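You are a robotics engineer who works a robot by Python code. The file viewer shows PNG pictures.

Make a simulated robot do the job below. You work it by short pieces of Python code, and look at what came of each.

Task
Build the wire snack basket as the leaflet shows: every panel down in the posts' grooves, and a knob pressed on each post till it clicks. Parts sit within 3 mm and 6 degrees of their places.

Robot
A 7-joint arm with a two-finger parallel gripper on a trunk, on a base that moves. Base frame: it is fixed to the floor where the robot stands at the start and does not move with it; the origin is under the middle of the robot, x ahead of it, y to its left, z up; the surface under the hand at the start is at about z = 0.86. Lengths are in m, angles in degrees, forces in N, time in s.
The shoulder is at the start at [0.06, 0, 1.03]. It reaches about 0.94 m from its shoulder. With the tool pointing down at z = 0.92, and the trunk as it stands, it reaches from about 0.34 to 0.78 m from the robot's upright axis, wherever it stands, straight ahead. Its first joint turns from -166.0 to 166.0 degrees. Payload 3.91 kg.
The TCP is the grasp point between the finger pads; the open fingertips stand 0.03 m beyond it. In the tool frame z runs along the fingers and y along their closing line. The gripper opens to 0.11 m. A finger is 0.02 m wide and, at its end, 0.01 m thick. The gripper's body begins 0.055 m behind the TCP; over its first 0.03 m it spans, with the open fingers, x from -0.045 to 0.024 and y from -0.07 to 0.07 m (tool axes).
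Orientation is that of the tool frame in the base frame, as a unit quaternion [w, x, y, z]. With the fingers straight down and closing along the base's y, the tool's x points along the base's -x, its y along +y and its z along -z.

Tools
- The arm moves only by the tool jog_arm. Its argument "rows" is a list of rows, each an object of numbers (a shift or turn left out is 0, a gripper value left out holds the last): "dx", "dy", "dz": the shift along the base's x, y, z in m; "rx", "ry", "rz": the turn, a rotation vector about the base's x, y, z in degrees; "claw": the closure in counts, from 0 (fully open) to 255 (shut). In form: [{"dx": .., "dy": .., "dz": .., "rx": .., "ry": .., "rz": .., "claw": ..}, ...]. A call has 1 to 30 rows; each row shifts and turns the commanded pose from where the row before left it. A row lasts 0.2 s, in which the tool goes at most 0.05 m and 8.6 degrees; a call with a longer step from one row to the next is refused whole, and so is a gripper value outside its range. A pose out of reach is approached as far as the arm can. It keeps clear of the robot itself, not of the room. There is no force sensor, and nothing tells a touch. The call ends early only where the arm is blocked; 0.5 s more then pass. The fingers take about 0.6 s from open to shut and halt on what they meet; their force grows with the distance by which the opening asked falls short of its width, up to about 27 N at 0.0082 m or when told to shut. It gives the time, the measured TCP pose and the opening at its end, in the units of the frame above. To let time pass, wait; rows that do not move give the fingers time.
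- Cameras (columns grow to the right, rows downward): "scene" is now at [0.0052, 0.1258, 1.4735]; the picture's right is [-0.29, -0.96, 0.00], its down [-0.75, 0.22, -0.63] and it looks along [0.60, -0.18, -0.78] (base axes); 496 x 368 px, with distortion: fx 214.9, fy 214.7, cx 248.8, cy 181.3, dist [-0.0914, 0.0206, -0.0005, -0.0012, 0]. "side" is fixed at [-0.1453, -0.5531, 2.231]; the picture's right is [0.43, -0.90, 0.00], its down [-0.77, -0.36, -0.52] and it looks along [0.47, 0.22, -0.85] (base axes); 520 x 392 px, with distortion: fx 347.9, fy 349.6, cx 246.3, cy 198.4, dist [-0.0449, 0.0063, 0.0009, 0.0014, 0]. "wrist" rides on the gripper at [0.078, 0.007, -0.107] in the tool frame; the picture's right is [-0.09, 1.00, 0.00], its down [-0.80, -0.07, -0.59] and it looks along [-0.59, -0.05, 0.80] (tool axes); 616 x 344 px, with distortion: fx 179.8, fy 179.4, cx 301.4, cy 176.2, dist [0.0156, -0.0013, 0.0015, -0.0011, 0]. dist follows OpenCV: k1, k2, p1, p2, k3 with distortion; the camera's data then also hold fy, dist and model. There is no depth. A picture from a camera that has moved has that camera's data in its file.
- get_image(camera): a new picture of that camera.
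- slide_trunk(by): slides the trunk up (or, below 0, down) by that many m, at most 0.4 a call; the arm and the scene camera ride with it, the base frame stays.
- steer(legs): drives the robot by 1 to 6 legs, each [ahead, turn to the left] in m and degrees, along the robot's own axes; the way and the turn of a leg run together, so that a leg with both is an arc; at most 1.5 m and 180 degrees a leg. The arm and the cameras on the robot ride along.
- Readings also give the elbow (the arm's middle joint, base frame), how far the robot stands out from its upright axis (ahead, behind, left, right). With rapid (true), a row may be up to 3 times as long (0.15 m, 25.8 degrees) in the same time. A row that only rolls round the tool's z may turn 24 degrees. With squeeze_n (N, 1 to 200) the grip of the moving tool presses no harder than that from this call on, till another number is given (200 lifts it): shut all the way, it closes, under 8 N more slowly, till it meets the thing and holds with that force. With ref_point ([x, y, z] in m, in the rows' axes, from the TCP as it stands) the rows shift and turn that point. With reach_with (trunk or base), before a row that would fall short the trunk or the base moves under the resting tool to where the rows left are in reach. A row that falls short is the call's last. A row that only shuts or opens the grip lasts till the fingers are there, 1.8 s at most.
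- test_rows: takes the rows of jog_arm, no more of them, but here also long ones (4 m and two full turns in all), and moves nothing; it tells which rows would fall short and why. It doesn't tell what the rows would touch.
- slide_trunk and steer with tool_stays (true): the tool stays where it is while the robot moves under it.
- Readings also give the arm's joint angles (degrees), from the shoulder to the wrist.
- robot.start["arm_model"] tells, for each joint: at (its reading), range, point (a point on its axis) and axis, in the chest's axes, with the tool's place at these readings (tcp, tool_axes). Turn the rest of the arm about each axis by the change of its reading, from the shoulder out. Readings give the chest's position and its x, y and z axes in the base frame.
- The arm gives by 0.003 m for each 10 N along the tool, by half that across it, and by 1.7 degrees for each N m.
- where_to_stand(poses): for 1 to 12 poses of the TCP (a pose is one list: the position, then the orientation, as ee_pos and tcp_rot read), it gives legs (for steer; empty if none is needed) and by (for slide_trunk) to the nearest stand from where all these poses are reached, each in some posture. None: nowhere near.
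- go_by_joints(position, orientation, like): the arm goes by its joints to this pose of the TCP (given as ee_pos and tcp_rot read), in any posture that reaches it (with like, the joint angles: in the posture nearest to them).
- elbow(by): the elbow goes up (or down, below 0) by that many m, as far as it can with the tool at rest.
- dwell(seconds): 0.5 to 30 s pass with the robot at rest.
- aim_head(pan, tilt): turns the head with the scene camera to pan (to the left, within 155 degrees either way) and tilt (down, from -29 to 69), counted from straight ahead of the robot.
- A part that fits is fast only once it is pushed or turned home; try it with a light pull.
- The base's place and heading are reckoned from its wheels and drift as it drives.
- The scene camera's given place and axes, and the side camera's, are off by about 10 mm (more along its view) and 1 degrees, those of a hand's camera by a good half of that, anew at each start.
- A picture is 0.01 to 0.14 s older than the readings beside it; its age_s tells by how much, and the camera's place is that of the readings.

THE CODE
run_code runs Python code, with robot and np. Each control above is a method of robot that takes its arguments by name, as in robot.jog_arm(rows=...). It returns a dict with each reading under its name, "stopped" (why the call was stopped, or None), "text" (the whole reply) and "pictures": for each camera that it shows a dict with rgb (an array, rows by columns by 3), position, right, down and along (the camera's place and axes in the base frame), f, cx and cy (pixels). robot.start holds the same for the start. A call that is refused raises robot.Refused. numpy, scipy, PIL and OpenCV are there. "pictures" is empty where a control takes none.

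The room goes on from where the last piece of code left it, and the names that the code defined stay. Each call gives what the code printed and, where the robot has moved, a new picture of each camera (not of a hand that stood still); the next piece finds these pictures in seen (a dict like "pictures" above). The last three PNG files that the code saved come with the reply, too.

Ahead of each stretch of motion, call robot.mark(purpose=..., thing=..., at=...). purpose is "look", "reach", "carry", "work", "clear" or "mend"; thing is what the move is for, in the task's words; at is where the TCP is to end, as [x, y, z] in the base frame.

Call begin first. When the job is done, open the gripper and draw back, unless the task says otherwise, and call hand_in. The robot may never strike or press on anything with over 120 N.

Request:
begin()

```text
The code runs in /workdir/runs/start0.
time_s: 0.0
ee_pos: [0.3631, 0.117, 1.1256]
tcp_rot: [0.001, 0.0, 1.0, 0.0]
finger_gap: 0.1099
joint angles: [-11.6, -8.4, 8.4, 117.8, 1.3, 70.5, 19.5]
elbow: [0.041, 0.0028, 1.4102]
trunk travel left (down, up): [-0.475, 0.135]
robot x, y, heading: [-0.0003, -0.0004, 0.1]
stands out: [0.413, 0.25, 0.258, 0.258]
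chest position: [0.0003, -0.0004, 1.0303]
chest axes: [[1.0, 0.0, 0.0], [0.0, 1.0, -0.0001], [0.0, 0.0001, 1.0]]
head pan, tilt: [-16.6, 51.3]
at 0 s; pictures: scene, wrist, side
```

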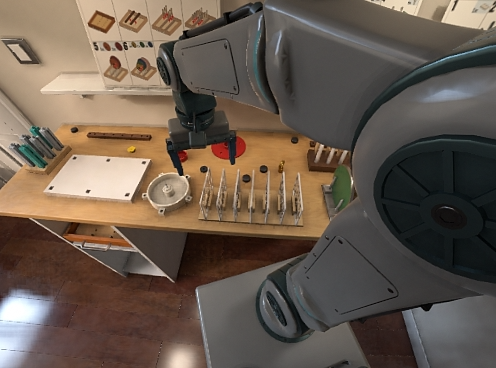

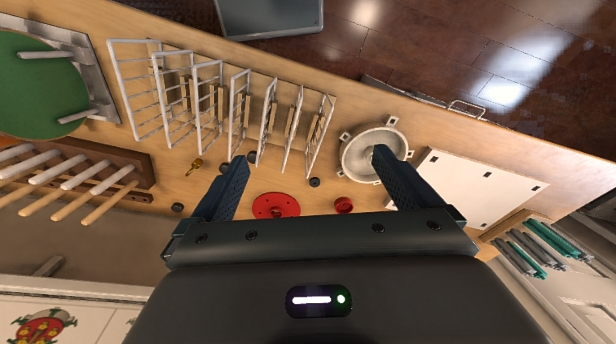

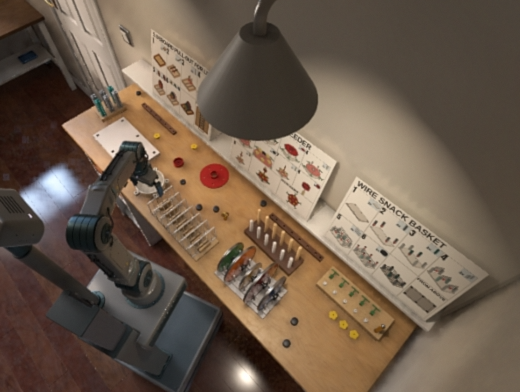

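```python
import cv2, numpy as np
from PIL import Image
print(robot.start.keys())
P=robot.start['pictures']
for k,v in P.items():
    print(k,{a:(b if a!='rgb' else b.shape) for a,b in v.items()})
def save(rgb,name,scale=3,box=None):
    im=rgb if box is None else rgb[box[1]:box[3],box[0]:box[2]]
    im=cv2.resize(im,None,fx=scale,fy=scale,interpolation=cv2.INTER_CUBIC)
    Image.fromarray(im).save(name)
save(P['side']['rgb'],'a.png',5,(280,160,520,392))
save(P['side']['rgb'],'b.png',3)
save(P['scene']['rgb'],'c.png',3)
print(robot.start['arm_model'])
```

```text
dict_keys(['stopped', 'text', 'time_s', 'ee_pos', 'tcp_rot', 'finger_gap', 'joint angles', 'elbow', 'trunk travel left (down, up)', 'robot x, y, heading', 'stands out', 'chest position', 'chest axes', 'head pan, tilt', 'pictures', 'arm_model'])
scene {'position': array([0.0052, 0.1258, 1.4735]), 'right': array([-2.854e-01, -9.584e-01,  1.000e-04]), 'down': array([-0.7478,  0.2227, -0.6255]), 'along': array([ 0.5994, -0.1786, -0.7803]), 'f': 214.9, 'cx': 248.8, 'cy': 181.3, 'fy': 214.7, 'dist': array([-0.0914,  0.0206, -0.0005, -0.0012,  0.    ]), 'model': 'radial', 'age_s': 0.034, 'rgb': (368, 496, 3)}
wrist {'position': array([0.2851, 0.1258, 1.2311]), 'right': array([ 8.87e-02,  9.96e-01, -2.00e-04]), 'down': array([ 0.8012, -0.0712,  0.5941]), 'along': array([ 0.5918, -0.0529, -0.8044]), 'f': 179.8, 'cx': 301.4, 'cy': 176.2, 'fy': 179.4, 'dist': array([ 0.0156, -0.0013,  0.0015, -0.0011,  0.    ]), 'model': 'radial', 'age_s': 0.051, 'rgb': (344, 616, 3)}
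side {'position': array([-0.1453, -0.5531,  2.231 ]), 'right': array([ 0.4255, -0.9049,  0.    ]), 'down': array([-0.7711, -0.3626, -0.5234]), 'along': array([ 0.4737,  0.2227, -0.8521]), 'f': 347.9, 'cx': 246.3, 'cy': 198.4, 'fy': 349.6, 'dist': array([-0.0449,  0.0063,  0.0009,  0.0014,  0.    ]), 'model': 'radial', 'age_s': 0.082, 'rgb': (392, 520, 3)}
{'at': [-11.62, -8.4, 8.4, 117.8, 1.29, 70.52, 19.49], 'range': [[-164.0, 164.0], [-84.0, 118.0], [-147.0, 147.0], [2.0, 147.0], [-164.0, 164.0], [-115.0, 115.0], [-172.0, 172.0]], 'point': [[0.06, -0.0001, -0.1599], [0.06, -0.0001, 0.0001], [0.0437, -0.0035, 0.1128], [0.0407, 0.0015, 0.3814], [0.1518, 0.0418, 0.3797], [0.3634, 0.1167, 0.3004], [0.3634, 0.1167, 0.2304]], 'axis': [[0.0, 0.0001, -1.0], [-0.2014, 0.9795, 0.0001], [-0.1432, -0.0295, 0.9893], [-0.3408, 0.9399, -0.0213], [0.8887, 0.3147, -0.3335], [-0.3338, 0.9427, 0.0], [0.0, 0.0, -1.0]], 'slides': [False, False, False, False, False, False, False], 'tcp': [0.3634, 0.1167, 0.0954], 'tool_axes': [[-1.0, -0.0001, 0.0], [-0.0001, 1.0, 0.0], [0.0, 0.0, -1.0]]}
at 0 s; pictures: a.png, b.png, c.png
```

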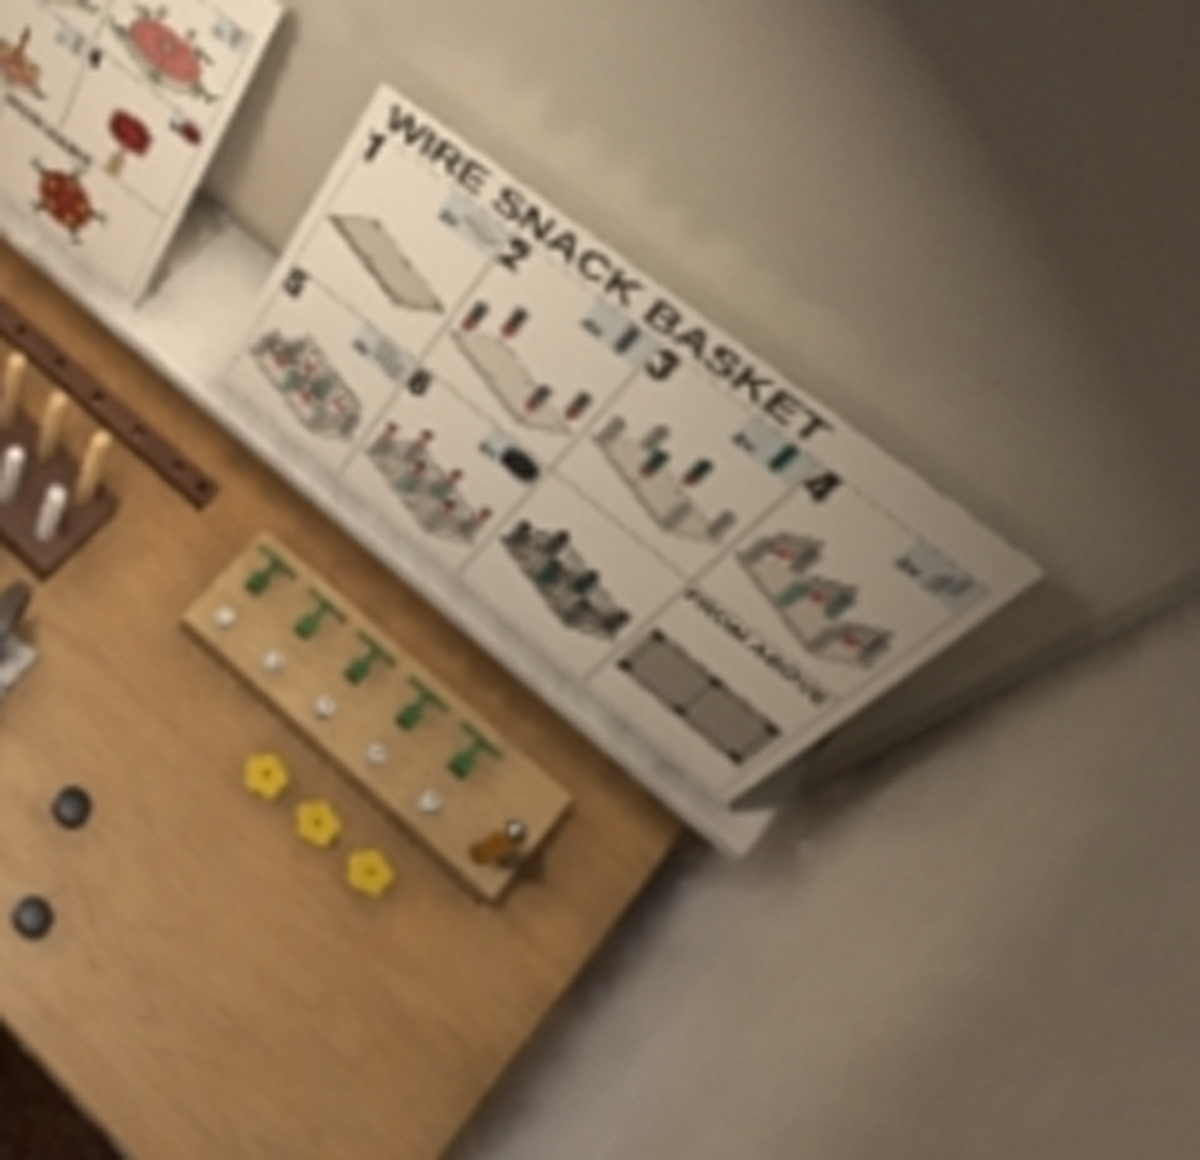

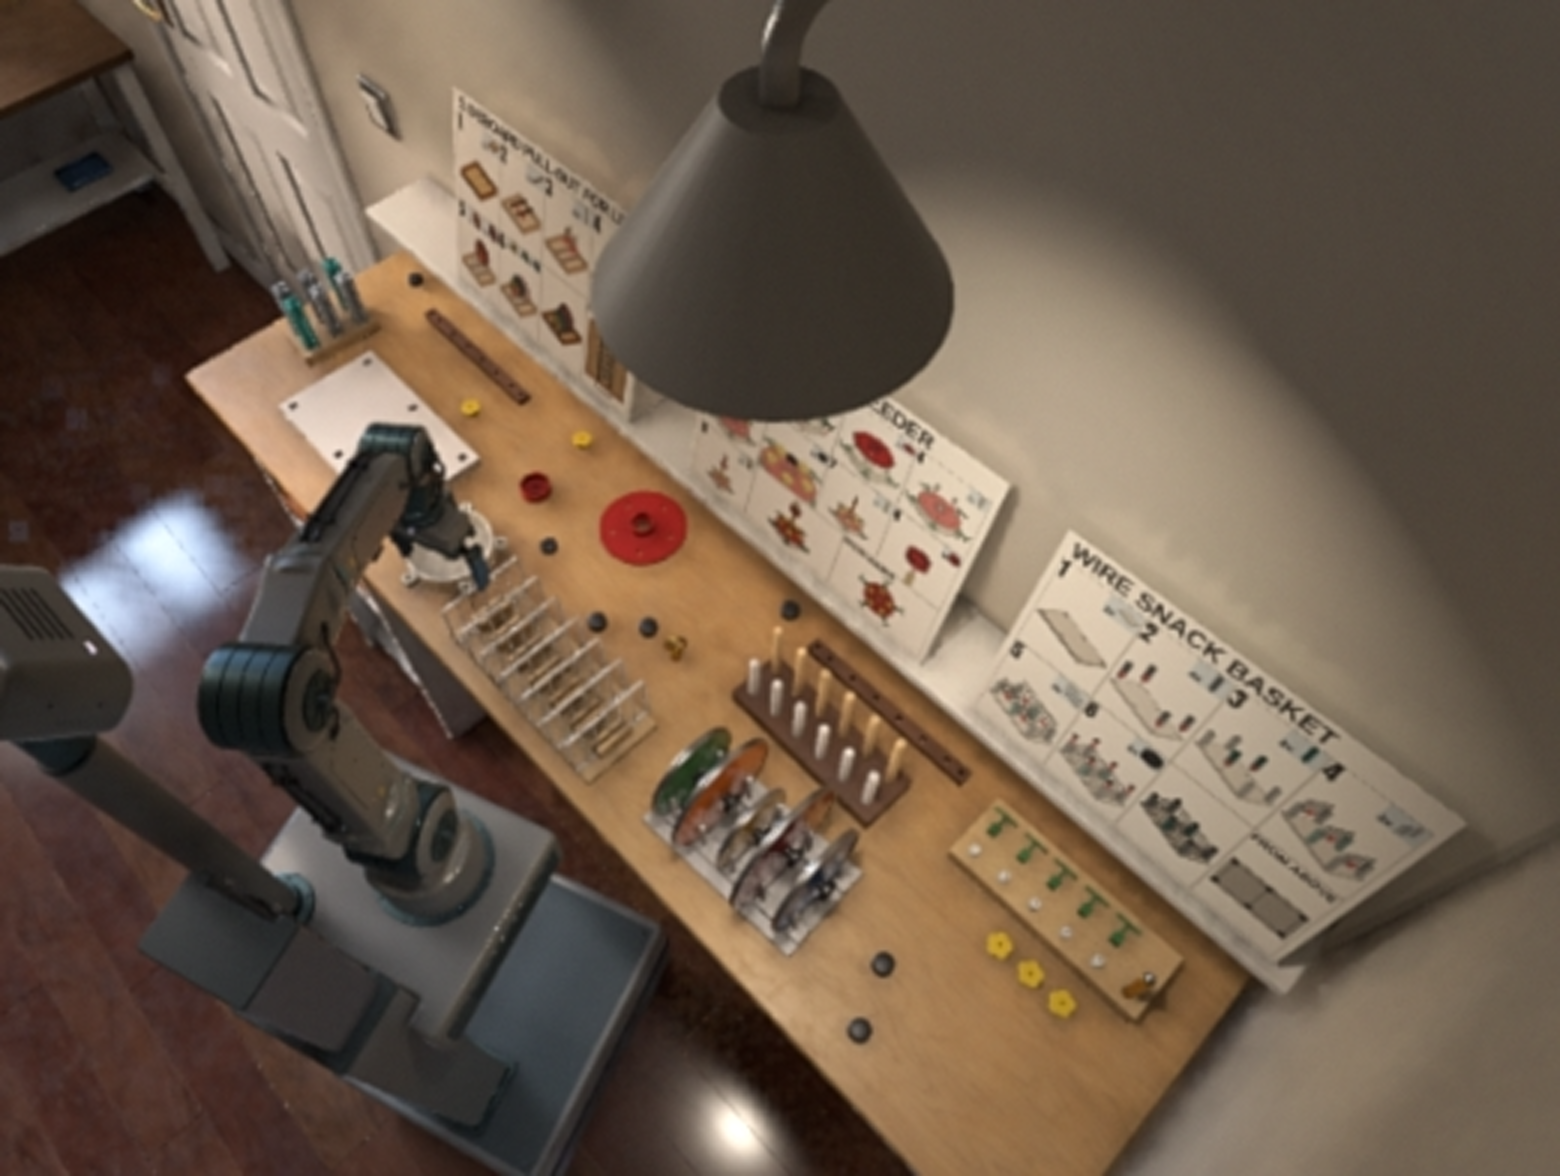

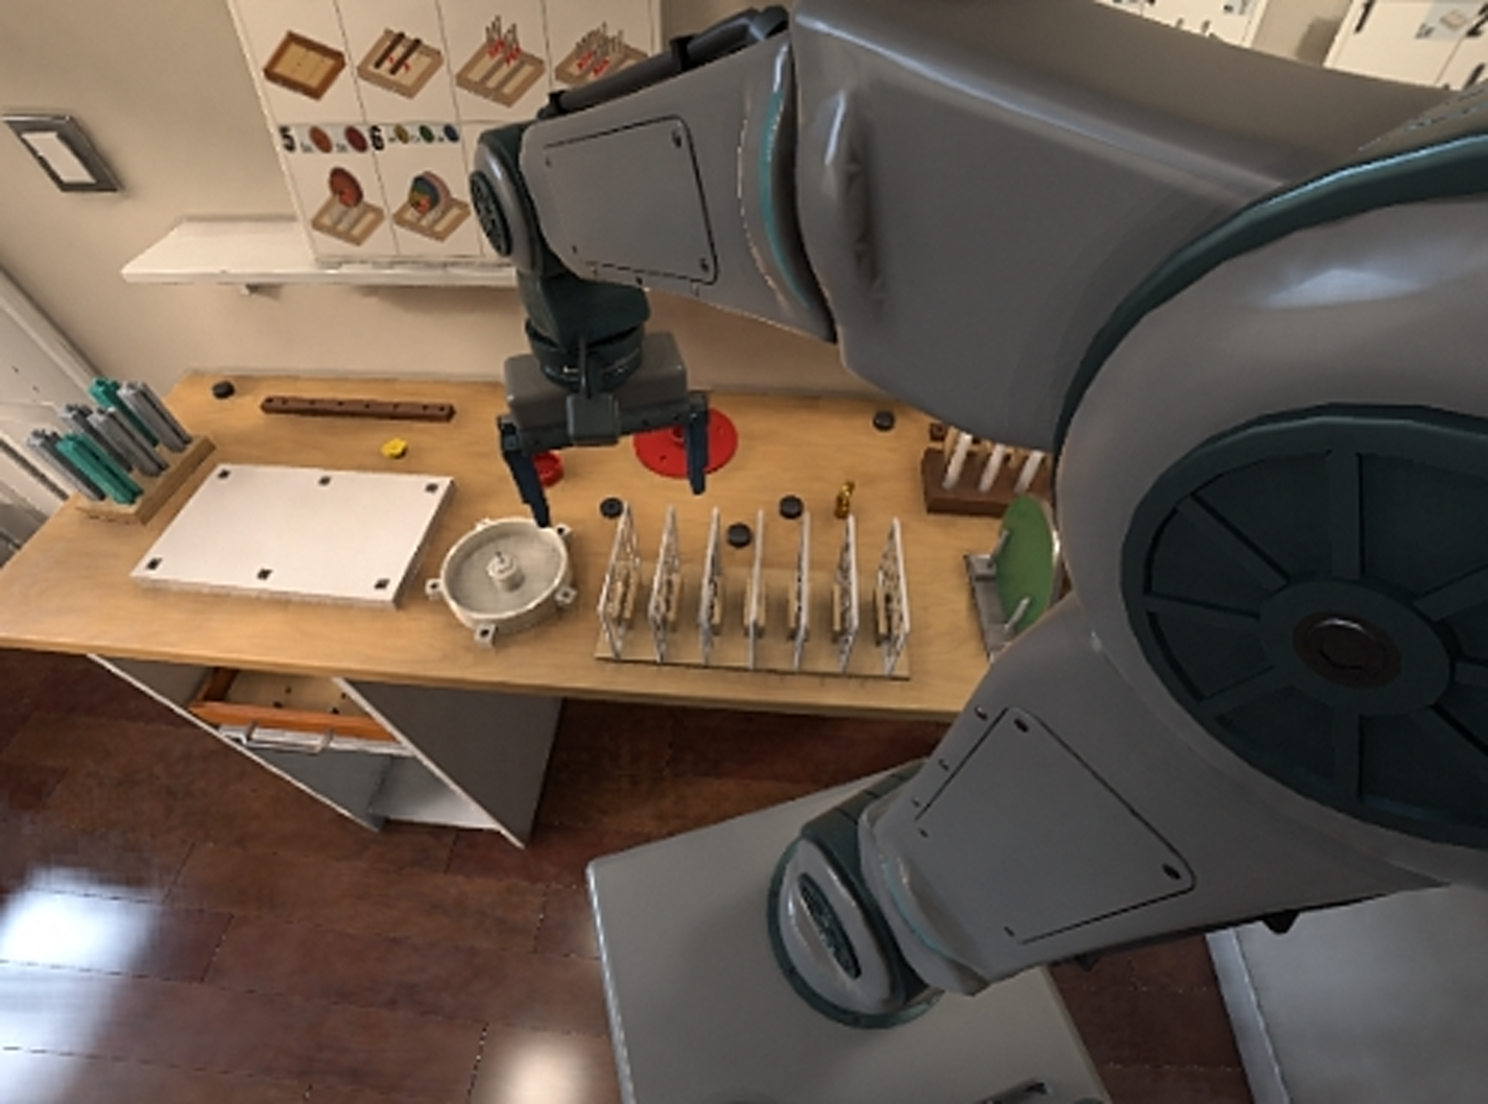

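```python
def K_of(c):
    return np.array([[c['f'],0,c['cx']],[0,c.get('fy',c['f']),c['cy']],[0,0,1.]])
def R_of(c):
    R=np.stack([c['right'],c['down'],c['along']],1)
    u,s,vt=np.linalg.svd(R); return u@vt
def ray(c,uv):
    p=cv2.undistortPointsIter(np.array(uv,float).reshape(-1,1,2),K_of(c),np.array(c['dist'],float),None,None,(3,50,1e-9)).reshape(-1,2)
    d=np.c_[p,np.ones(len(p))]@R_of(c).T
    return d/np.linalg.norm(d,axis=1,keepdims=True)
def onz(c,uv,z):
    d=ray(c,uv); o=np.array(c['position'])
    t=(z-o[2])/d[:,2]
    return o+d*t[:,None]
def proj(c,X):
    X=np.array(X,float).reshape(-1,3)
    Xc=(X-np.array(c['position']))@R_of(c)
    p,_=cv2.projectPoints(Xc,np.zeros(3),np.zeros(3),K_of(c),np.array(c['dist'],float))
    return p.reshape(-1,2)
def tri(obs):
    A=np.zeros((3,3));b=np.zeros(3)
    for c,uv in obs:
        d=ray(c,[uv])[0];M=np.eye(3)-np.outer(d,d);A+=M;b+=M@np.array(c['position'])
    X=np.linalg.solve(A,b)
    return X,[np.round(proj(c,X)[0]-uv,2) for c,uv in obs]
np.set_printoptions(precision=4,suppress=True,linewidth=150)
S0=P['scene'];D0=P['side'];W0=P['wrist']
def u3(x,y): return ((x+.5)/3-.5,(y+.5)/3-.5)
print('knobs side',onz(D0,[u3(416,279),u3(549,546),u3(597,622),u3(648,627),u3(790,609),u3(882,964),u3(860,1030)],0.87))
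print('knobs scene',onz(S0,[u3(223,388),u3(611,507),u3(738,534),u3(790,506),u3(883,419)],0.87))
print('holes scene',onz(S0,[u3(223,473),u3(325,481),u3(431,487),u3(153,564),u3(265,574),u3(382,583)],0.875))
print('holes side',onz(D0,[u3(367,362),u3(412,407),u3(462,457),u3(293,406),u3(339,454)],0.875))
print('bench side',onz(D0,[u3(188,376),u3(400,253),u3(1250,975),u3(915,1170)],0.86))
print('rack scene',onz(S0,[u3(597,657),u3(910,677)],0.865))
print('post rack',onz(S0,[u3(77,510),u3(140,520),u3(213,445)],0.87))
for a,b in [((223,473),(367,362)),((325,481),(412,407)),((431,487),(462,457)),((153,564),(293,406)),((265,574),(339,454))]:
    print(tri([(S0,u3(*a)),(D0,u3(*b))]))
# overhead
def ortho(c,z,x0,x1,y0,y1,res=0.001):
    xs=np.arange(x1,x0,-res);ys=np.arange(y1,y0,-res)
    X,Y=np.meshgrid(xs,ys,indexing='ij')
    pts=np.stack([X,Y,np.full_like(X,z)],-1).reshape(-1,3)
    uv=proj(c,pts).reshape(len(xs),len(ys),2).astype(np.float32)
    return cv2.remap(c['rgb'],uv[...,0],uv[...,1],cv2.INTER_CUBIC)
Image.fromarray(ortho(D0,0.86,-0.3,1.2,-1.3,1.1,0.0015)).save('a.png')
save(W0['rgb'],'b.png',3)
```

```text
knobs side [[ 0.987   0.6609  0.87  ]
 [ 0.5668  0.1152  0.87  ]
 [ 0.4783 -0.0215  0.87  ]
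 [ 0.5035 -0.0953  0.87  ]
 [ 0.6231 -0.2759  0.87  ]
 [ 0.1962 -0.5909  0.87  ]
 [ 0.1114 -0.595   0.87  ]]
knobs scene [[ 1.0182  0.7019  0.87  ]
 [ 0.5769  0.1353  0.87  ]
 [ 0.4884 -0.0062  0.87  ]
 [ 0.5138 -0.0818  0.87  ]
 [ 0.6355 -0.2652  0.87  ]]
holes scene [[0.7952 0.6502 0.875 ]
 [0.7326 0.5019 0.875 ]
 [0.6766 0.3585 0.875 ]
 [0.6459 0.705  0.875 ]
 [0.587  0.5569 0.875 ]
 [0.5317 0.4133 0.875 ]]
holes side [[0.7673 0.6128 0.875 ]
 [0.713  0.4772 0.875 ]
 [0.6567 0.3368 0.875 ]
 [0.6275 0.6692 0.875 ]
 [0.5745 0.5298 0.875 ]]
bench side [[ 0.6132  0.9046  0.86  ]
 [ 1.0437  0.7416  0.86  ]
 [ 0.383  -1.0235  0.86  ]
 [-0.0029 -0.711   0.86  ]]
rack scene [[ 0.3712  0.1843  0.865 ]
 [ 0.2537 -0.1262  0.865 ]]
post rack [[0.7882 0.8483 0.87  ]
 [0.7399 0.7507 0.87  ]
 [0.8717 0.6841 0.87  ]]
(array([0.7623, 0.6174, 0.8911]), [array([4.06, 0.97]), array([-2.17, -1.79])])
(array([0.7159, 0.4864, 0.8802]), [array([2.79, 1.12]), array([-1.4 , -1.63])])
(array([0.664 , 0.3481, 0.8759]), [array([2.54, 1.5 ]), array([-1.13, -1.89])])
(array([0.622 , 0.6724, 0.8904]), [array([4.41, 0.47]), array([-2.22, -1.49])])
(array([0.581 , 0.5455, 0.8725]), [array([3.3 , 0.98]), array([-1.56, -1.62])])
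at 0 s; pictures: a.png, b.png
```

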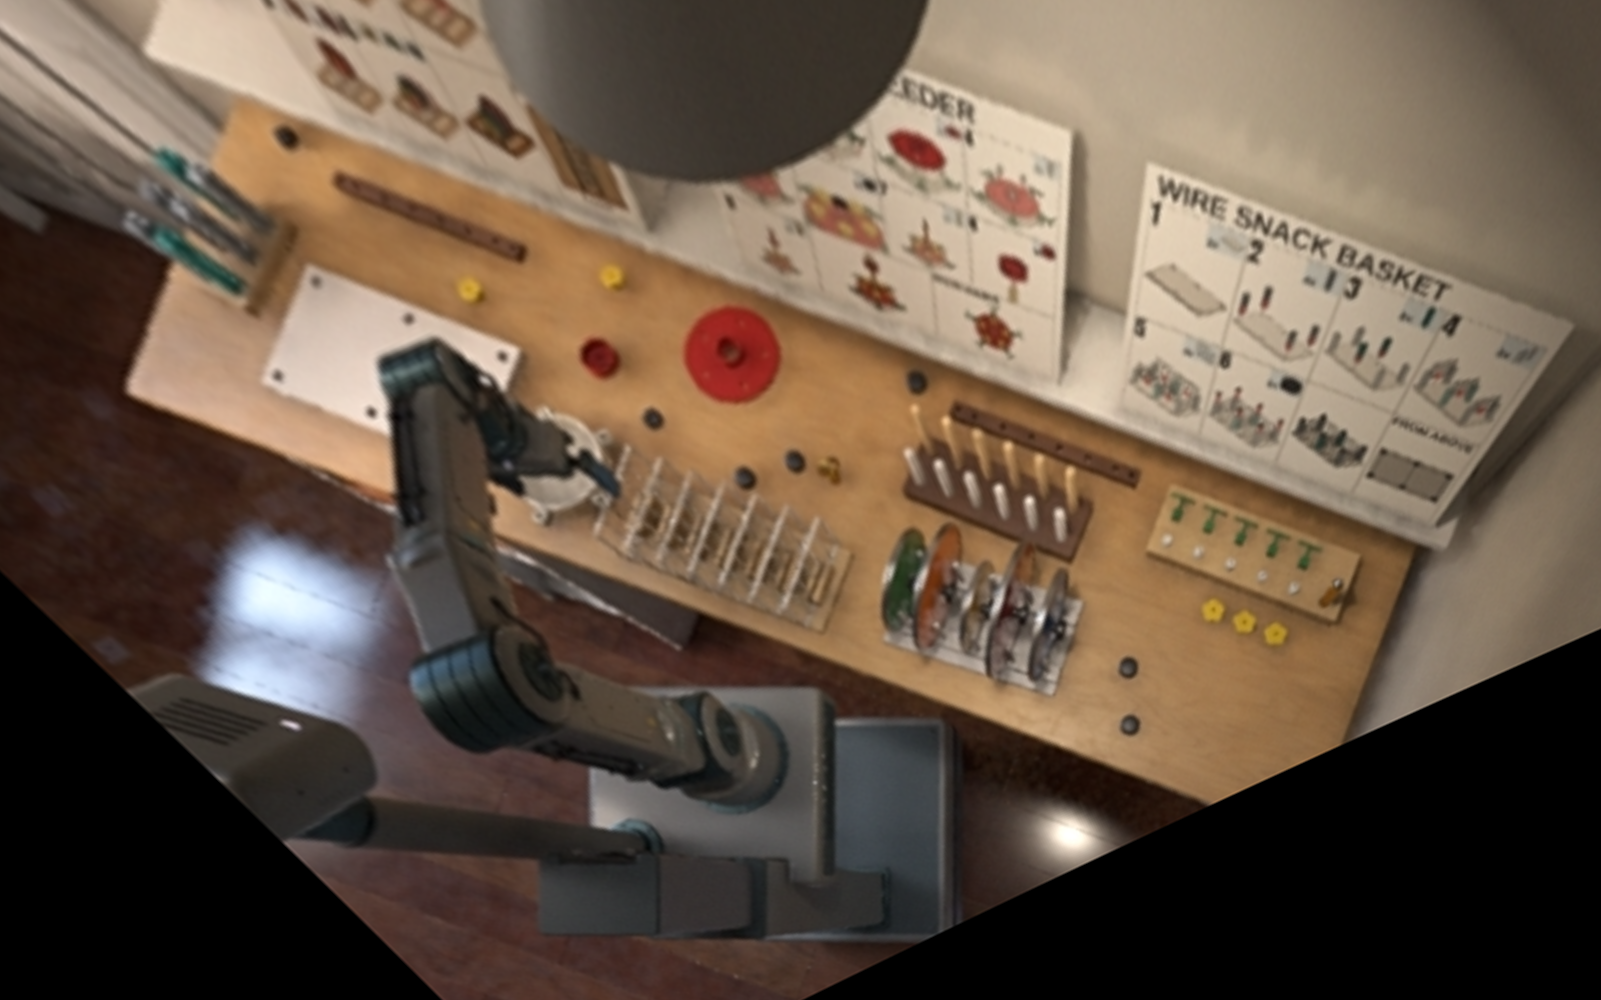

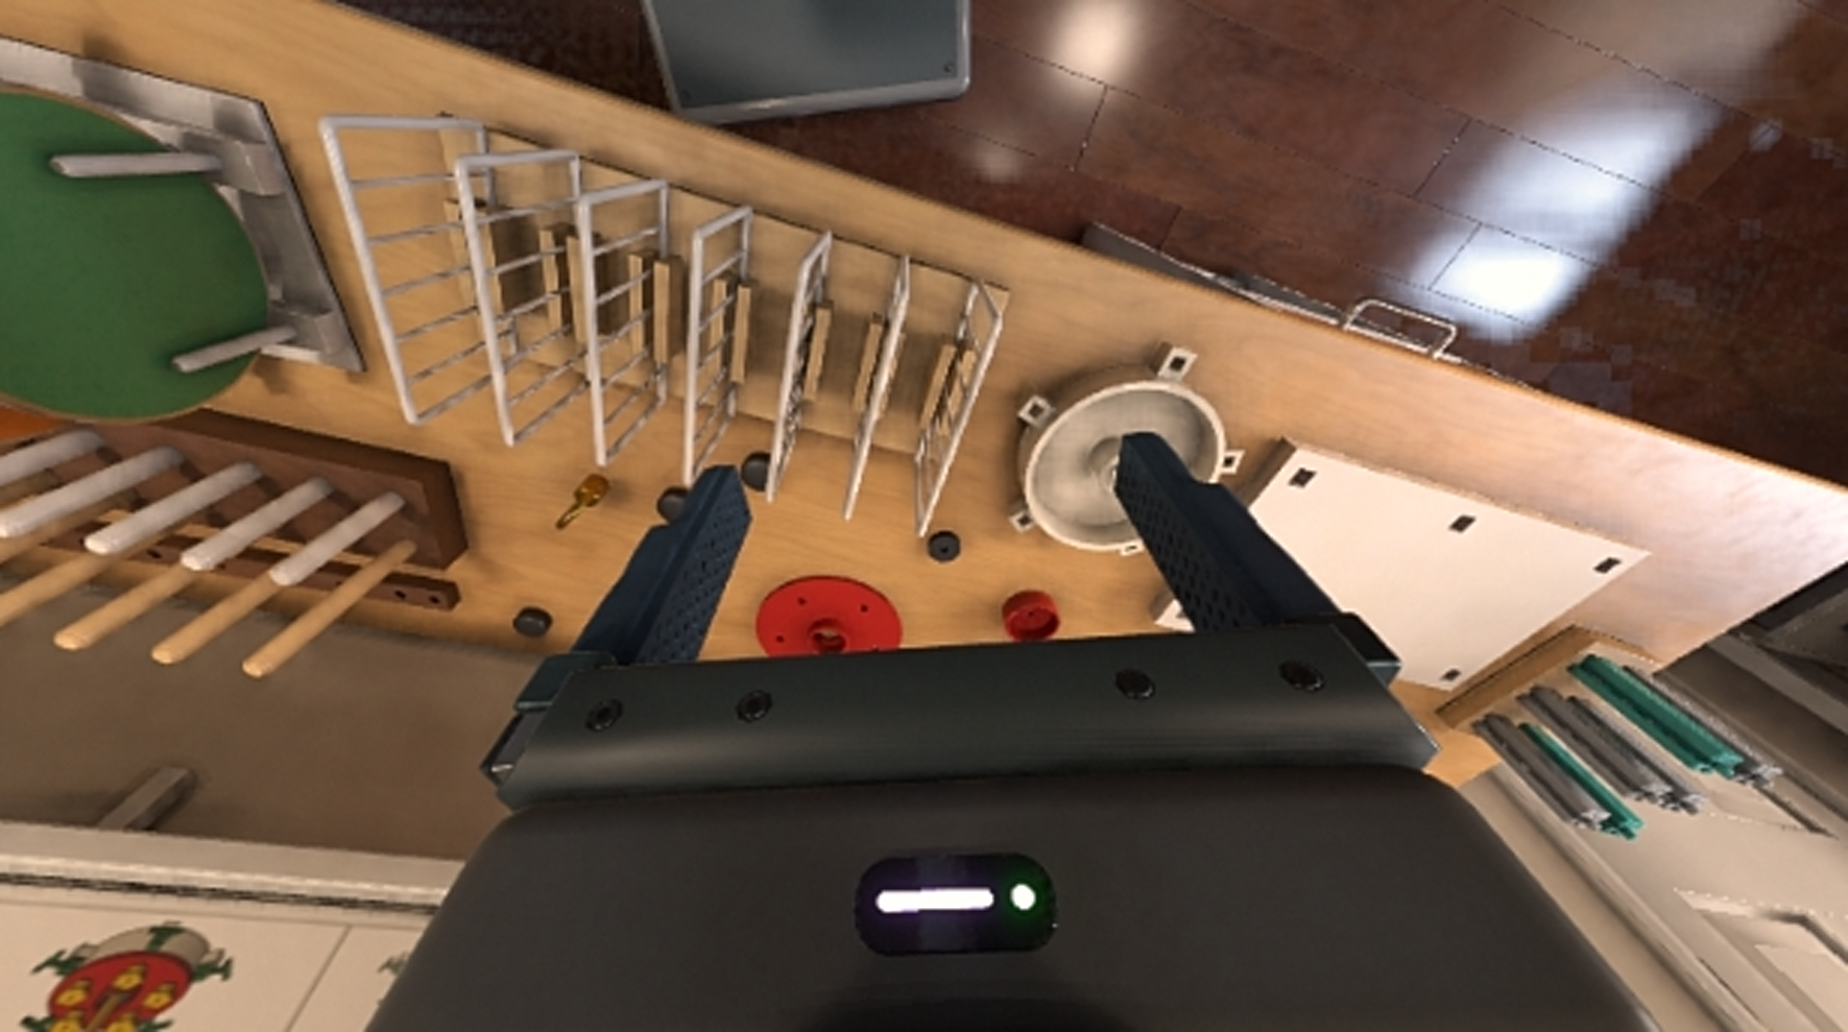

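```python
def grab(cam,n=1):
    cs=[robot.get_image(camera=cam)['pictures'][cam] for _ in range(n)]
    c=dict(cs[-1]); c['rgb']=np.clip(np.mean([x['rgb'].astype(float) for x in cs],0)+.5,0,255).astype(np.uint8)
    return c
r=robot.get_image(camera='side'); print(r['text'])
D1=grab('side',6)
src=np.float32([[280+383/5,160+85/5],[280+1043/5,160+573/5],[280+728/5,160+805/5],[280+222/5,160+375/5]])-0.4
dst=np.float32([[0,0],[1600,0],[1600,1000],[0,1000]])
H=cv2.getPerspectiveTransform(src,dst)
im=cv2.warpPerspective(D1['rgb'],H,(1600,1000),flags=cv2.INTER_LANCZOS4)
bl=cv2.GaussianBlur(im,(0,0),10); im=cv2.addWeighted(im,2.0,bl,-1.0,0)
Image.fromarray(im).save('a.png')
S1=grab('scene',4)
save(S1['rgb'],'b.png',10,(0,110,100,200))
W1=grab('wrist',4)
save(W1['rgb'],'c.png',10,(470,190,616,300))
```

```text
taken
at 0 s; pictures: a.png, b.png, c.png
```

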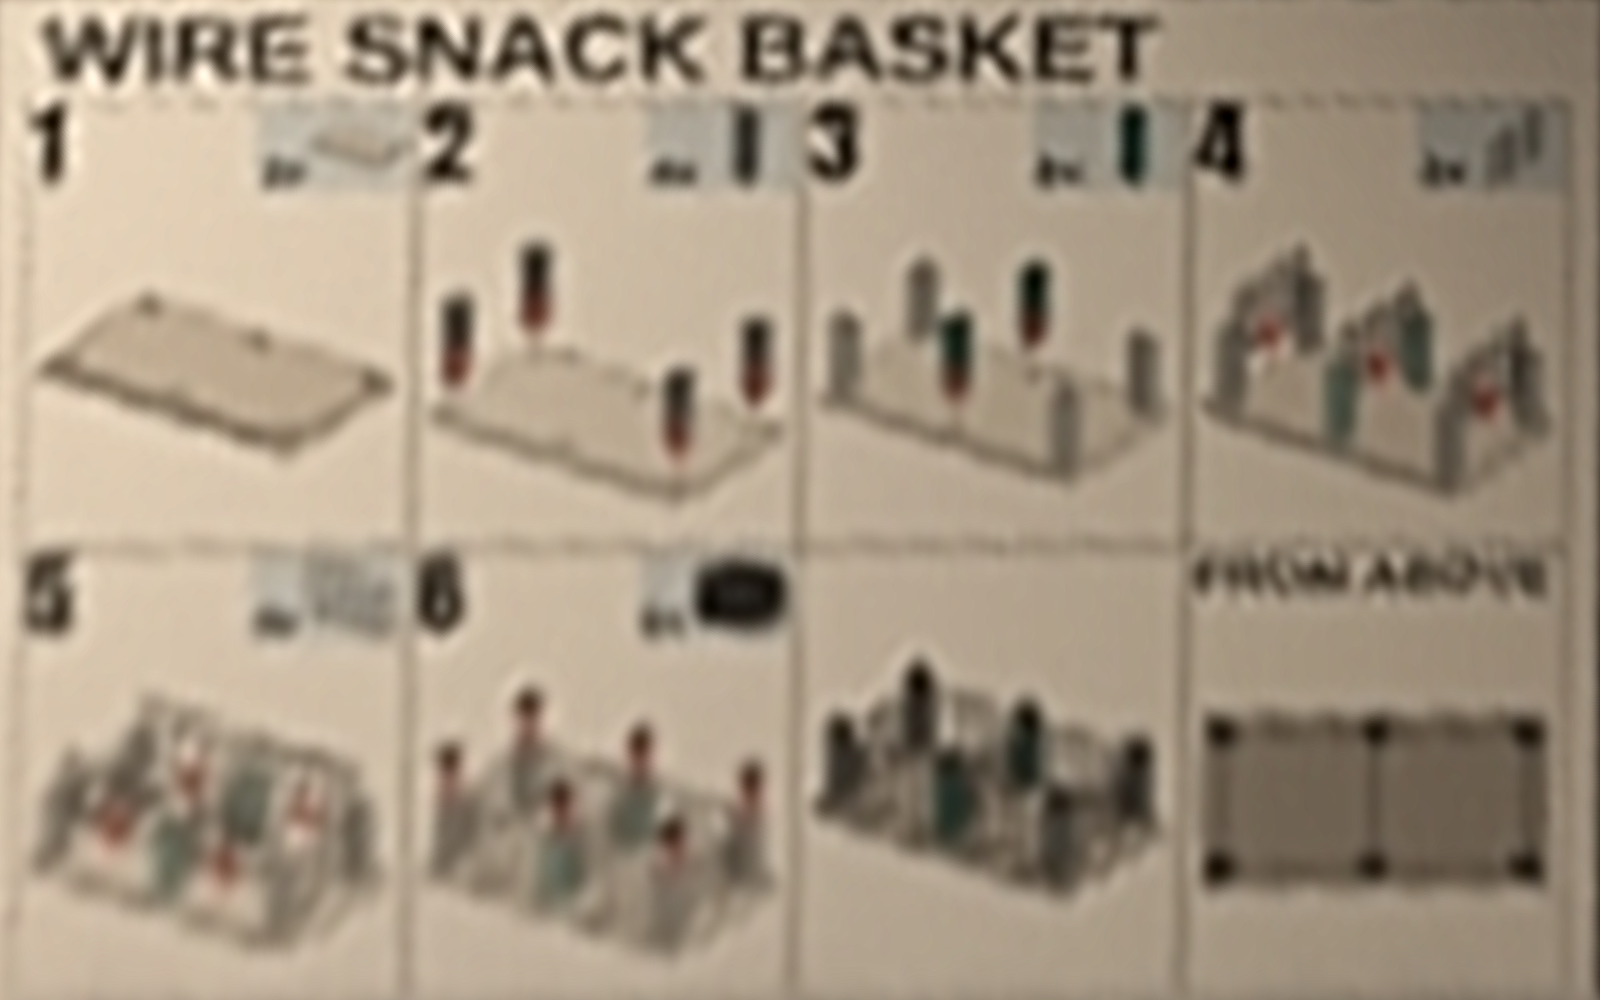

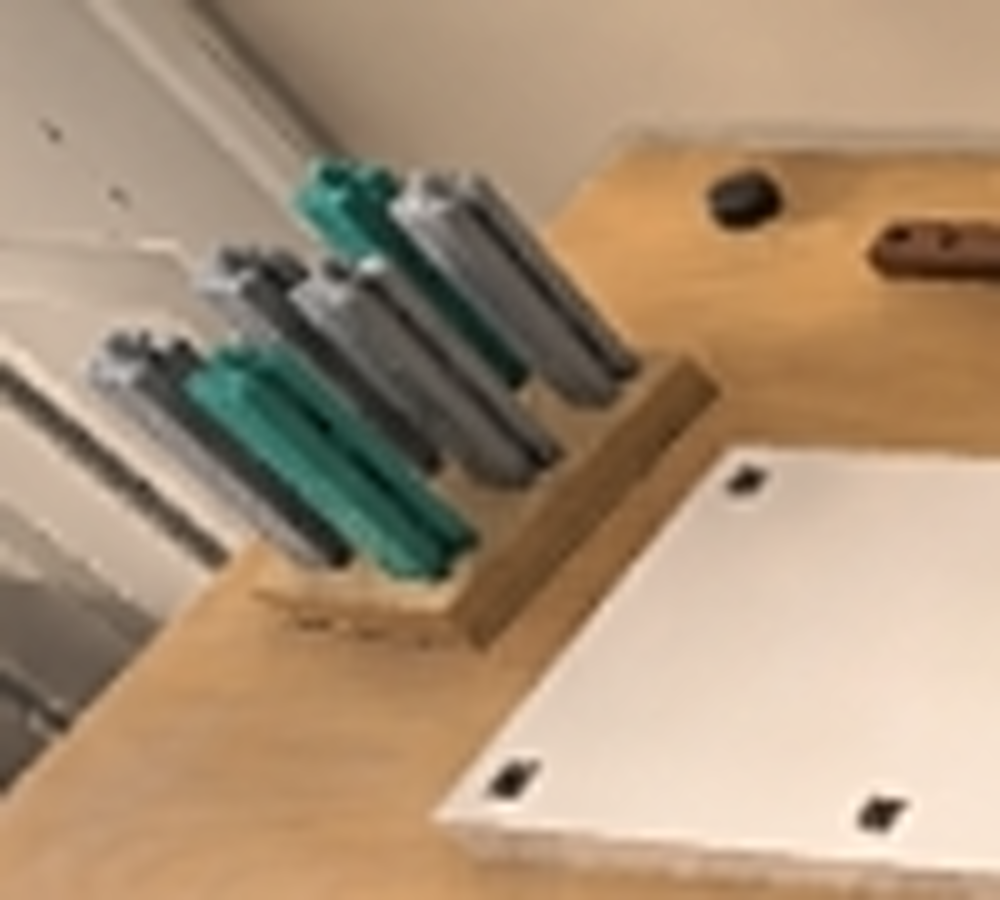

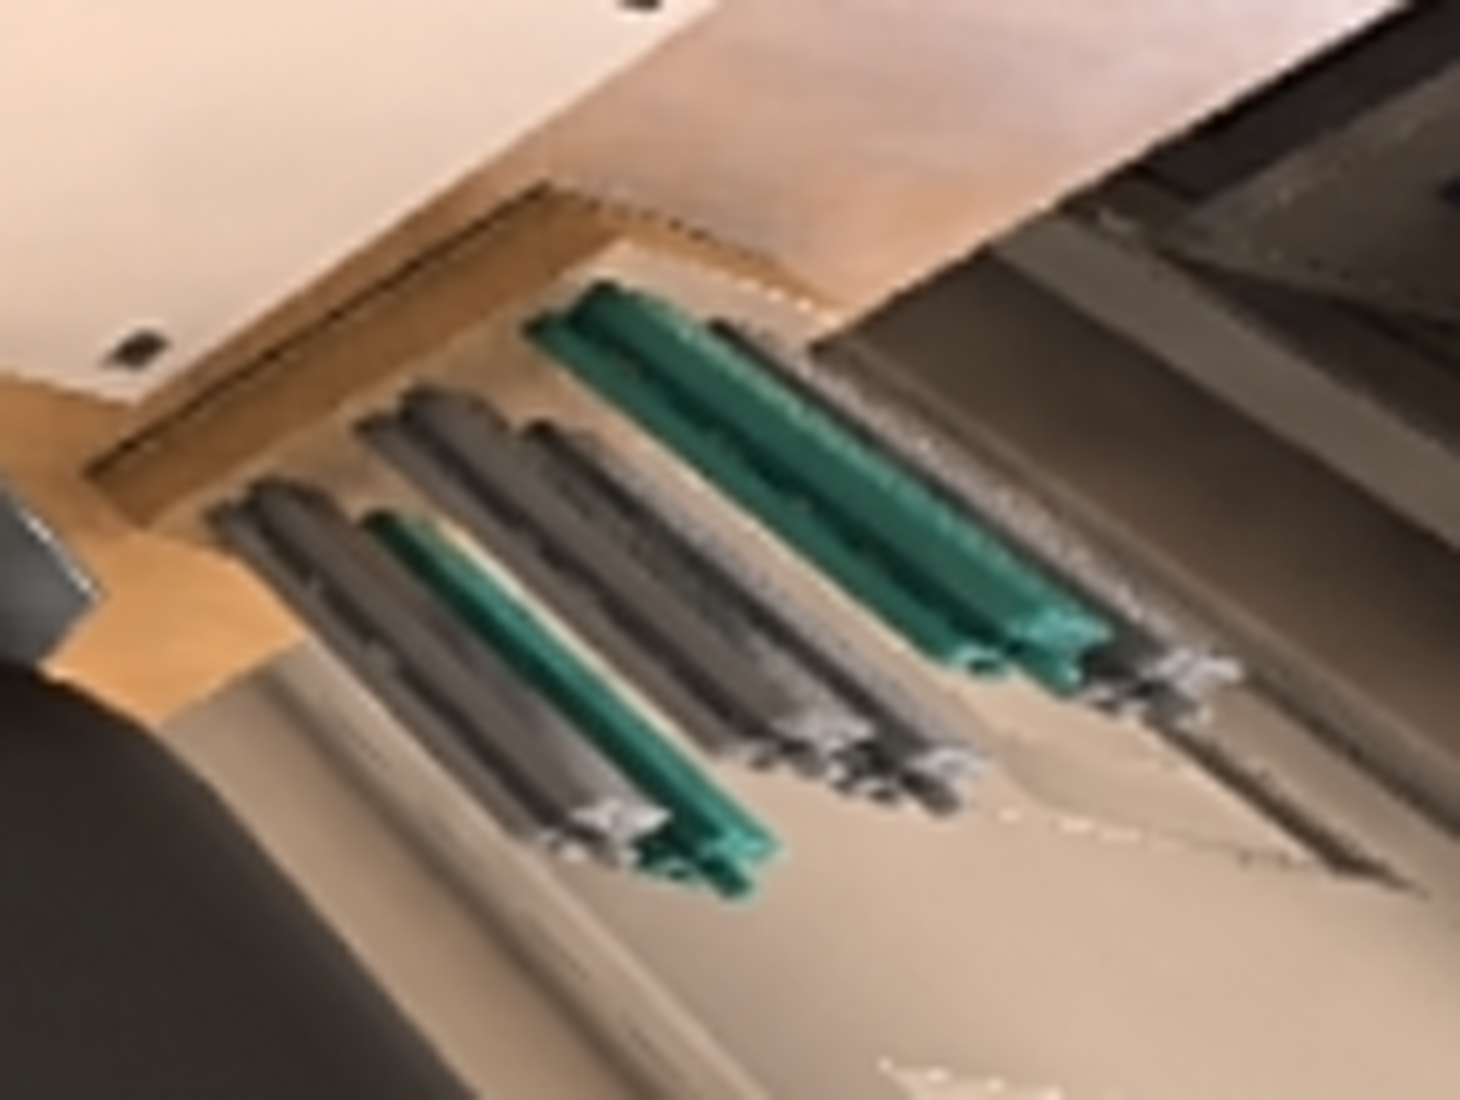

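```python
th=np.radians(-21.)
V=np.array([np.cos(th),np.sin(th),0]);U=np.array([-np.sin(th),np.cos(th),0])
def uvz(X):
    X=np.array(X,float).reshape(-1,3); return np.c_[X@U,X@V,X[:,2]]
print('cab foot',uvz(onz(S0,[u3(524,846),u3(380,828)],0)))
X,e=tri([(S0,u3(327,750)),(W0,u3(1362,302))]);print('handle',uvz(X),e)
X,e=tri([(S0,u3(250,742)),(W0,u3(1457,324))]);print('handle',uvz(X),e)
print('edge scene',uvz(onz(S0,[u3(10,636),u3(500,680),u3(940,708)],0.86)))
print('edge wrist',uvz(onz(W0,[u3(345,2),u3(1090,245),u3(1800,497)],0.86)))
hs=[(223,473),(325,481),(153,564),(265,574),(382,583)];hw=[(1450,675),None,(1606,565),(1462,523),(1302,477)]
for a,b in zip(hs,hw):
    if b: 
        X,e=tri([(S0,u3(*a)),(W0,u3(*b))]);print(uvz(X),e)
print('holes wrist',uvz(onz(W0,[u3(*b) for b in hw if b],0.878)))
print('holes scene',uvz(onz(S0,[u3(*b) for b in hs],0.878)))
X,e=tri([(D0,u3(665,935)),(W0,u3(680,122))]);print('base corner',X,e)
X,e=tri([(D0,u3(555,835)),(S0,u3(1190,770))]);
print('chest',onz(S0,[u3(590,862)],0.80),onz(S0,[u3(590,862)],0.85), onz(D0,[u3(555,835),u3(455,1040),u3(262,862)],0.8))
# panel corners
for a,b in [((895,520),(413,420)),((907,622),(325,122)),((627,503),(922,533)),((601,606),(1000,318))]:
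    X,e=tri([(S0,u3(*a)),(W0,u3(*b))]);print('panel',uvz(X),e)
# post tops
def z10(x,y,x0,y0): return (x0+(x+.5)/10-.5,y0+(y+.5)/10-.5)
for a,b in [((235,375),(1040,640)),((340,285),(810,740)),((440,195),(600,830)),((135,355),(1170,680))]:
    X,e=tri([(S0,z10(*a,0,110)),(W0,z10(*b,470,190))]);print('post',uvz(X),e)
for z in (0.99,1.0):
  print(uvz(onz(S0,[z10(*a,0,110) for a in [(235,375),(340,285),(440,195),(135,355),(250,270),(345,185)]],z)))
```

```text
cab foot [[0.6298 0.261  0.    ]
 [0.9666 0.263  0.    ]]
handle [[0.7346 0.2307 0.6131]] [array([0.08, 0.06]), array([0.1 , 0.08])]
handle [[0.8405 0.2229 0.6274]] [array([0.63, 0.51]), array([0.81, 0.73])]
edge scene [[ 1.021   0.2429  0.86  ]
 [ 0.404   0.2469  0.86  ]
 [-0.0567  0.2511  0.86  ]]
edge wrist [[-0.0563  0.2498  0.86  ]
 [ 0.3441  0.2442  0.86  ]
 [ 0.9703  0.2563  0.86  ]]
[[0.9052 0.5161 0.8599]] [array([0.33, 1.26]), array([0.42, 1.77])]
[[0.8995 0.3537 0.8632]] [array([0.5 , 1.02]), array([0.76, 1.53])]
[[0.7318 0.3486 0.8697]] [array([0.47, 0.8 ]), array([0.68, 1.24])]
[[0.5721 0.3449 0.8756]] [array([0.67, 0.77]), array([0.95, 1.26])]
holes wrist [[0.8636 0.4954 0.878 ]
 [0.8652 0.3451 0.878 ]
 [0.7154 0.3432 0.878 ]
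 [0.5654 0.3418 0.878 ]]
holes scene [[0.8881 0.5067 0.878 ]
 [0.728  0.5014 0.878 ]
 [0.8858 0.3484 0.878 ]
 [0.7272 0.3465 0.878 ]
 [0.5741 0.3463 0.878 ]]
base corner [ 0.2429 -0.2142  0.1906] [array([ 0.48, -0.42]), array([ 0.1 , -0.92])]
chest [[0.1848 0.2328 0.8   ]] [[0.1714 0.2248 0.85  ]] [[ 0.1813 -0.11    0.8   ]
 [-0.1104 -0.1305  0.8   ]
 [-0.0317  0.2447  0.8   ]]
panel [[-0.0031  0.4187  0.956 ]] [array([-0.05,  0.18]), array([-0.21,  0.32])]
panel [[-0.0034  0.2856  0.9603]] [array([-0.65,  0.99]), array([-2.28,  1.76])]
panel [[0.2794 0.3993 0.9805]] [array([-0.33,  0.1 ]), array([-0.6 ,  0.09])]
panel [[0.2797 0.2752 0.9754]] [array([-0.12, -0.  ]), array([-0.23, -0.03])]
post [[1.007  0.4537 0.9722]] [array([0.22, 1.15]), array([0.42, 1.8 ])]
post [[1.0036 0.5062 0.9722]] [array([0.12, 1.03]), array([0.23, 1.58])]
post [[1.0002 0.5608 0.9725]] [array([0.05, 1.16]), array([0.12, 1.74])]
post [[1.0491 0.456  0.9761]] [array([0.31, 1.53]), array([0.61, 2.4 ])]
[[0.9813 0.442  0.99  ]
 [0.9773 0.4924 0.99  ]
 [0.9752 0.5468 0.99  ]
 [1.0315 0.45   0.99  ]
 [1.0232 0.499  0.99  ]
 [1.023  0.5513 0.99  ]]
[[0.9635 0.432  1.    ]
 [0.9596 0.4814 1.    ]
 [0.9575 0.5347 1.    ]
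 [1.0126 0.4399 1.    ]
 [1.0045 0.4879 1.    ]
 [1.0043 0.5391 1.    ]]
at 0 s; pictures: none, as the robot has not moved
```

```python
def B(u,v,z): return u*U+v*V+np.array([0,0,z])
robot.mark(purpose='reach',thing='corner posts (stand in front of the base plate)',at=B(0.73,0.33,1.126).tolist())
r=robot.steer(legs=[[0,89],[0.462,0],[0.257,-110]])
print(r['text'])
r=robot.aim_head(pan=8,tilt=52)
print(r['text'])
print(uvz([r['robot x, y, heading'][0],r['robot x, y, heading'][1],0]))
```

```text
time_s: 11.1
ee_pos: [0.5895, 0.5459, 1.1257]
tcp_rot: [0.0, 0.194, 0.981, 0.0]
finger_gap: 0.1099
joint angles: [-11.6, -8.4, 8.4, 117.7, 1.3, 70.6, 19.5]
elbow: [0.2476, 0.5639, 1.4116]
trunk travel left (down, up): [-0.475, 0.135]
robot x, y, heading: [0.2093, 0.5743, -22.2]
stands out: [0.413, 0.254, 0.258, 0.258]
chest position: [0.2094, 0.5763, 1.029]
chest axes: [[0.9249, -0.3802, 0.0002], [0.3802, 0.9249, -0.0001], [-0.0001, 0.0001, 1.0]]
head pan, tilt: [-16.6, 51.3]
cut short: leg 3
time_s: 12.4
ee_pos: [0.5896, 0.5457, 1.1255]
tcp_rot: [0.0, 0.194, 0.981, 0.0]
finger_gap: 0.1099
joint angles: [-11.6, -8.4, 8.4, 117.7, 1.3, 70.6, 19.5]
elbow: [0.2476, 0.5639, 1.4116]
trunk travel left (down, up): [-0.475, 0.135]
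robot x, y, heading: [0.2093, 0.5743, -22.3]
stands out: [0.413, 0.254, 0.258, 0.258]
chest position: [0.2095, 0.5762, 1.029]
chest axes: [[0.9249, -0.3803, 0.0], [0.3803, 0.9249, -0.0001], [0.0, 0.0001, 1.0]]
head pan, tilt: [8.1, 52.0]
[[ 0.6112 -0.0104  0.    ]]
at 12 s; pictures: scene, wrist, side
```

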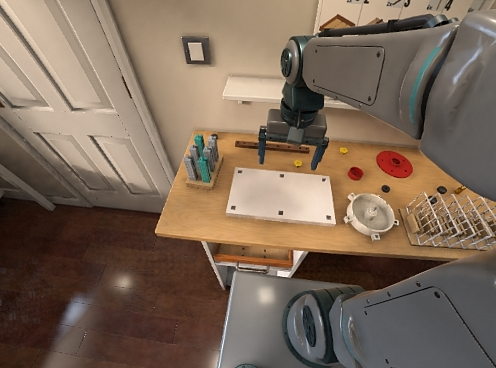

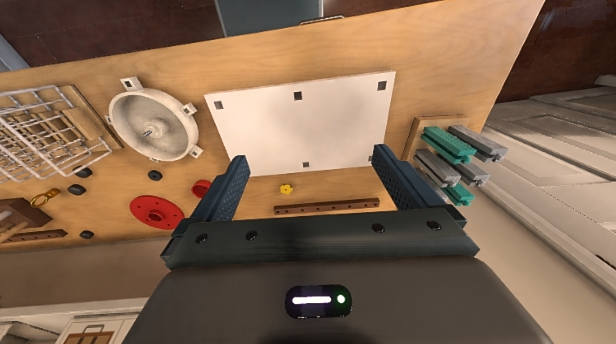

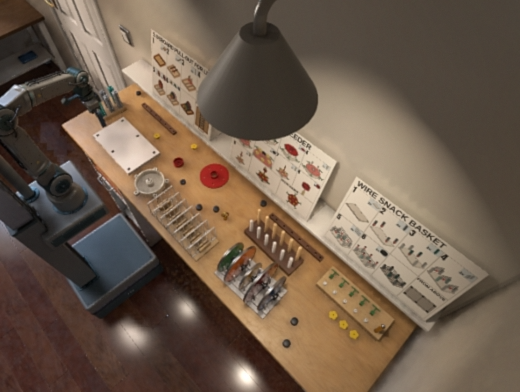

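```python
S2=grab('scene',4);W2=grab('wrist',4);D2=grab('side',4)
R2=r
print(r['stopped'])
for c in (S2,W2): print({a:b for a,b in c.items() if a!='rgb'})
save(W2['rgb'],'a.png',3)
save(S2['rgb'],'b.png',6,(140,110,400,310))
save(D2['rgb'],'c.png',6,(0,70,230,330))
```

```text
None
{'position': array([0.2772, 0.7238, 1.4724]), 'right': array([-0.247 , -0.969 ,  0.0001]), 'down': array([-0.7636,  0.1946, -0.6156]), 'along': array([ 0.5965, -0.1521, -0.788 ]), 'f': 214.9, 'cx': 248.8, 'cy': 181.3, 'fy': 214.7, 'dist': array([-0.0914,  0.0206, -0.0005, -0.0012,  0.    ]), 'model': 'radial', 'age_s': 0.024}
{'position': array([0.5202, 0.5838, 1.2318]), 'right': array([0.4596, 0.8882, 0.001 ]), 'down': array([ 0.7142, -0.3703,  0.5939]), 'along': array([ 0.5279, -0.2722, -0.8045]), 'f': 179.8, 'cx': 301.4, 'cy': 176.2, 'fy': 179.4, 'dist': array([ 0.0156, -0.0013,  0.0015, -0.0011,  0.    ]), 'model': 'radial', 'age_s': 0.041}
at 12 s; pictures: a.png, b.png, c.png
```

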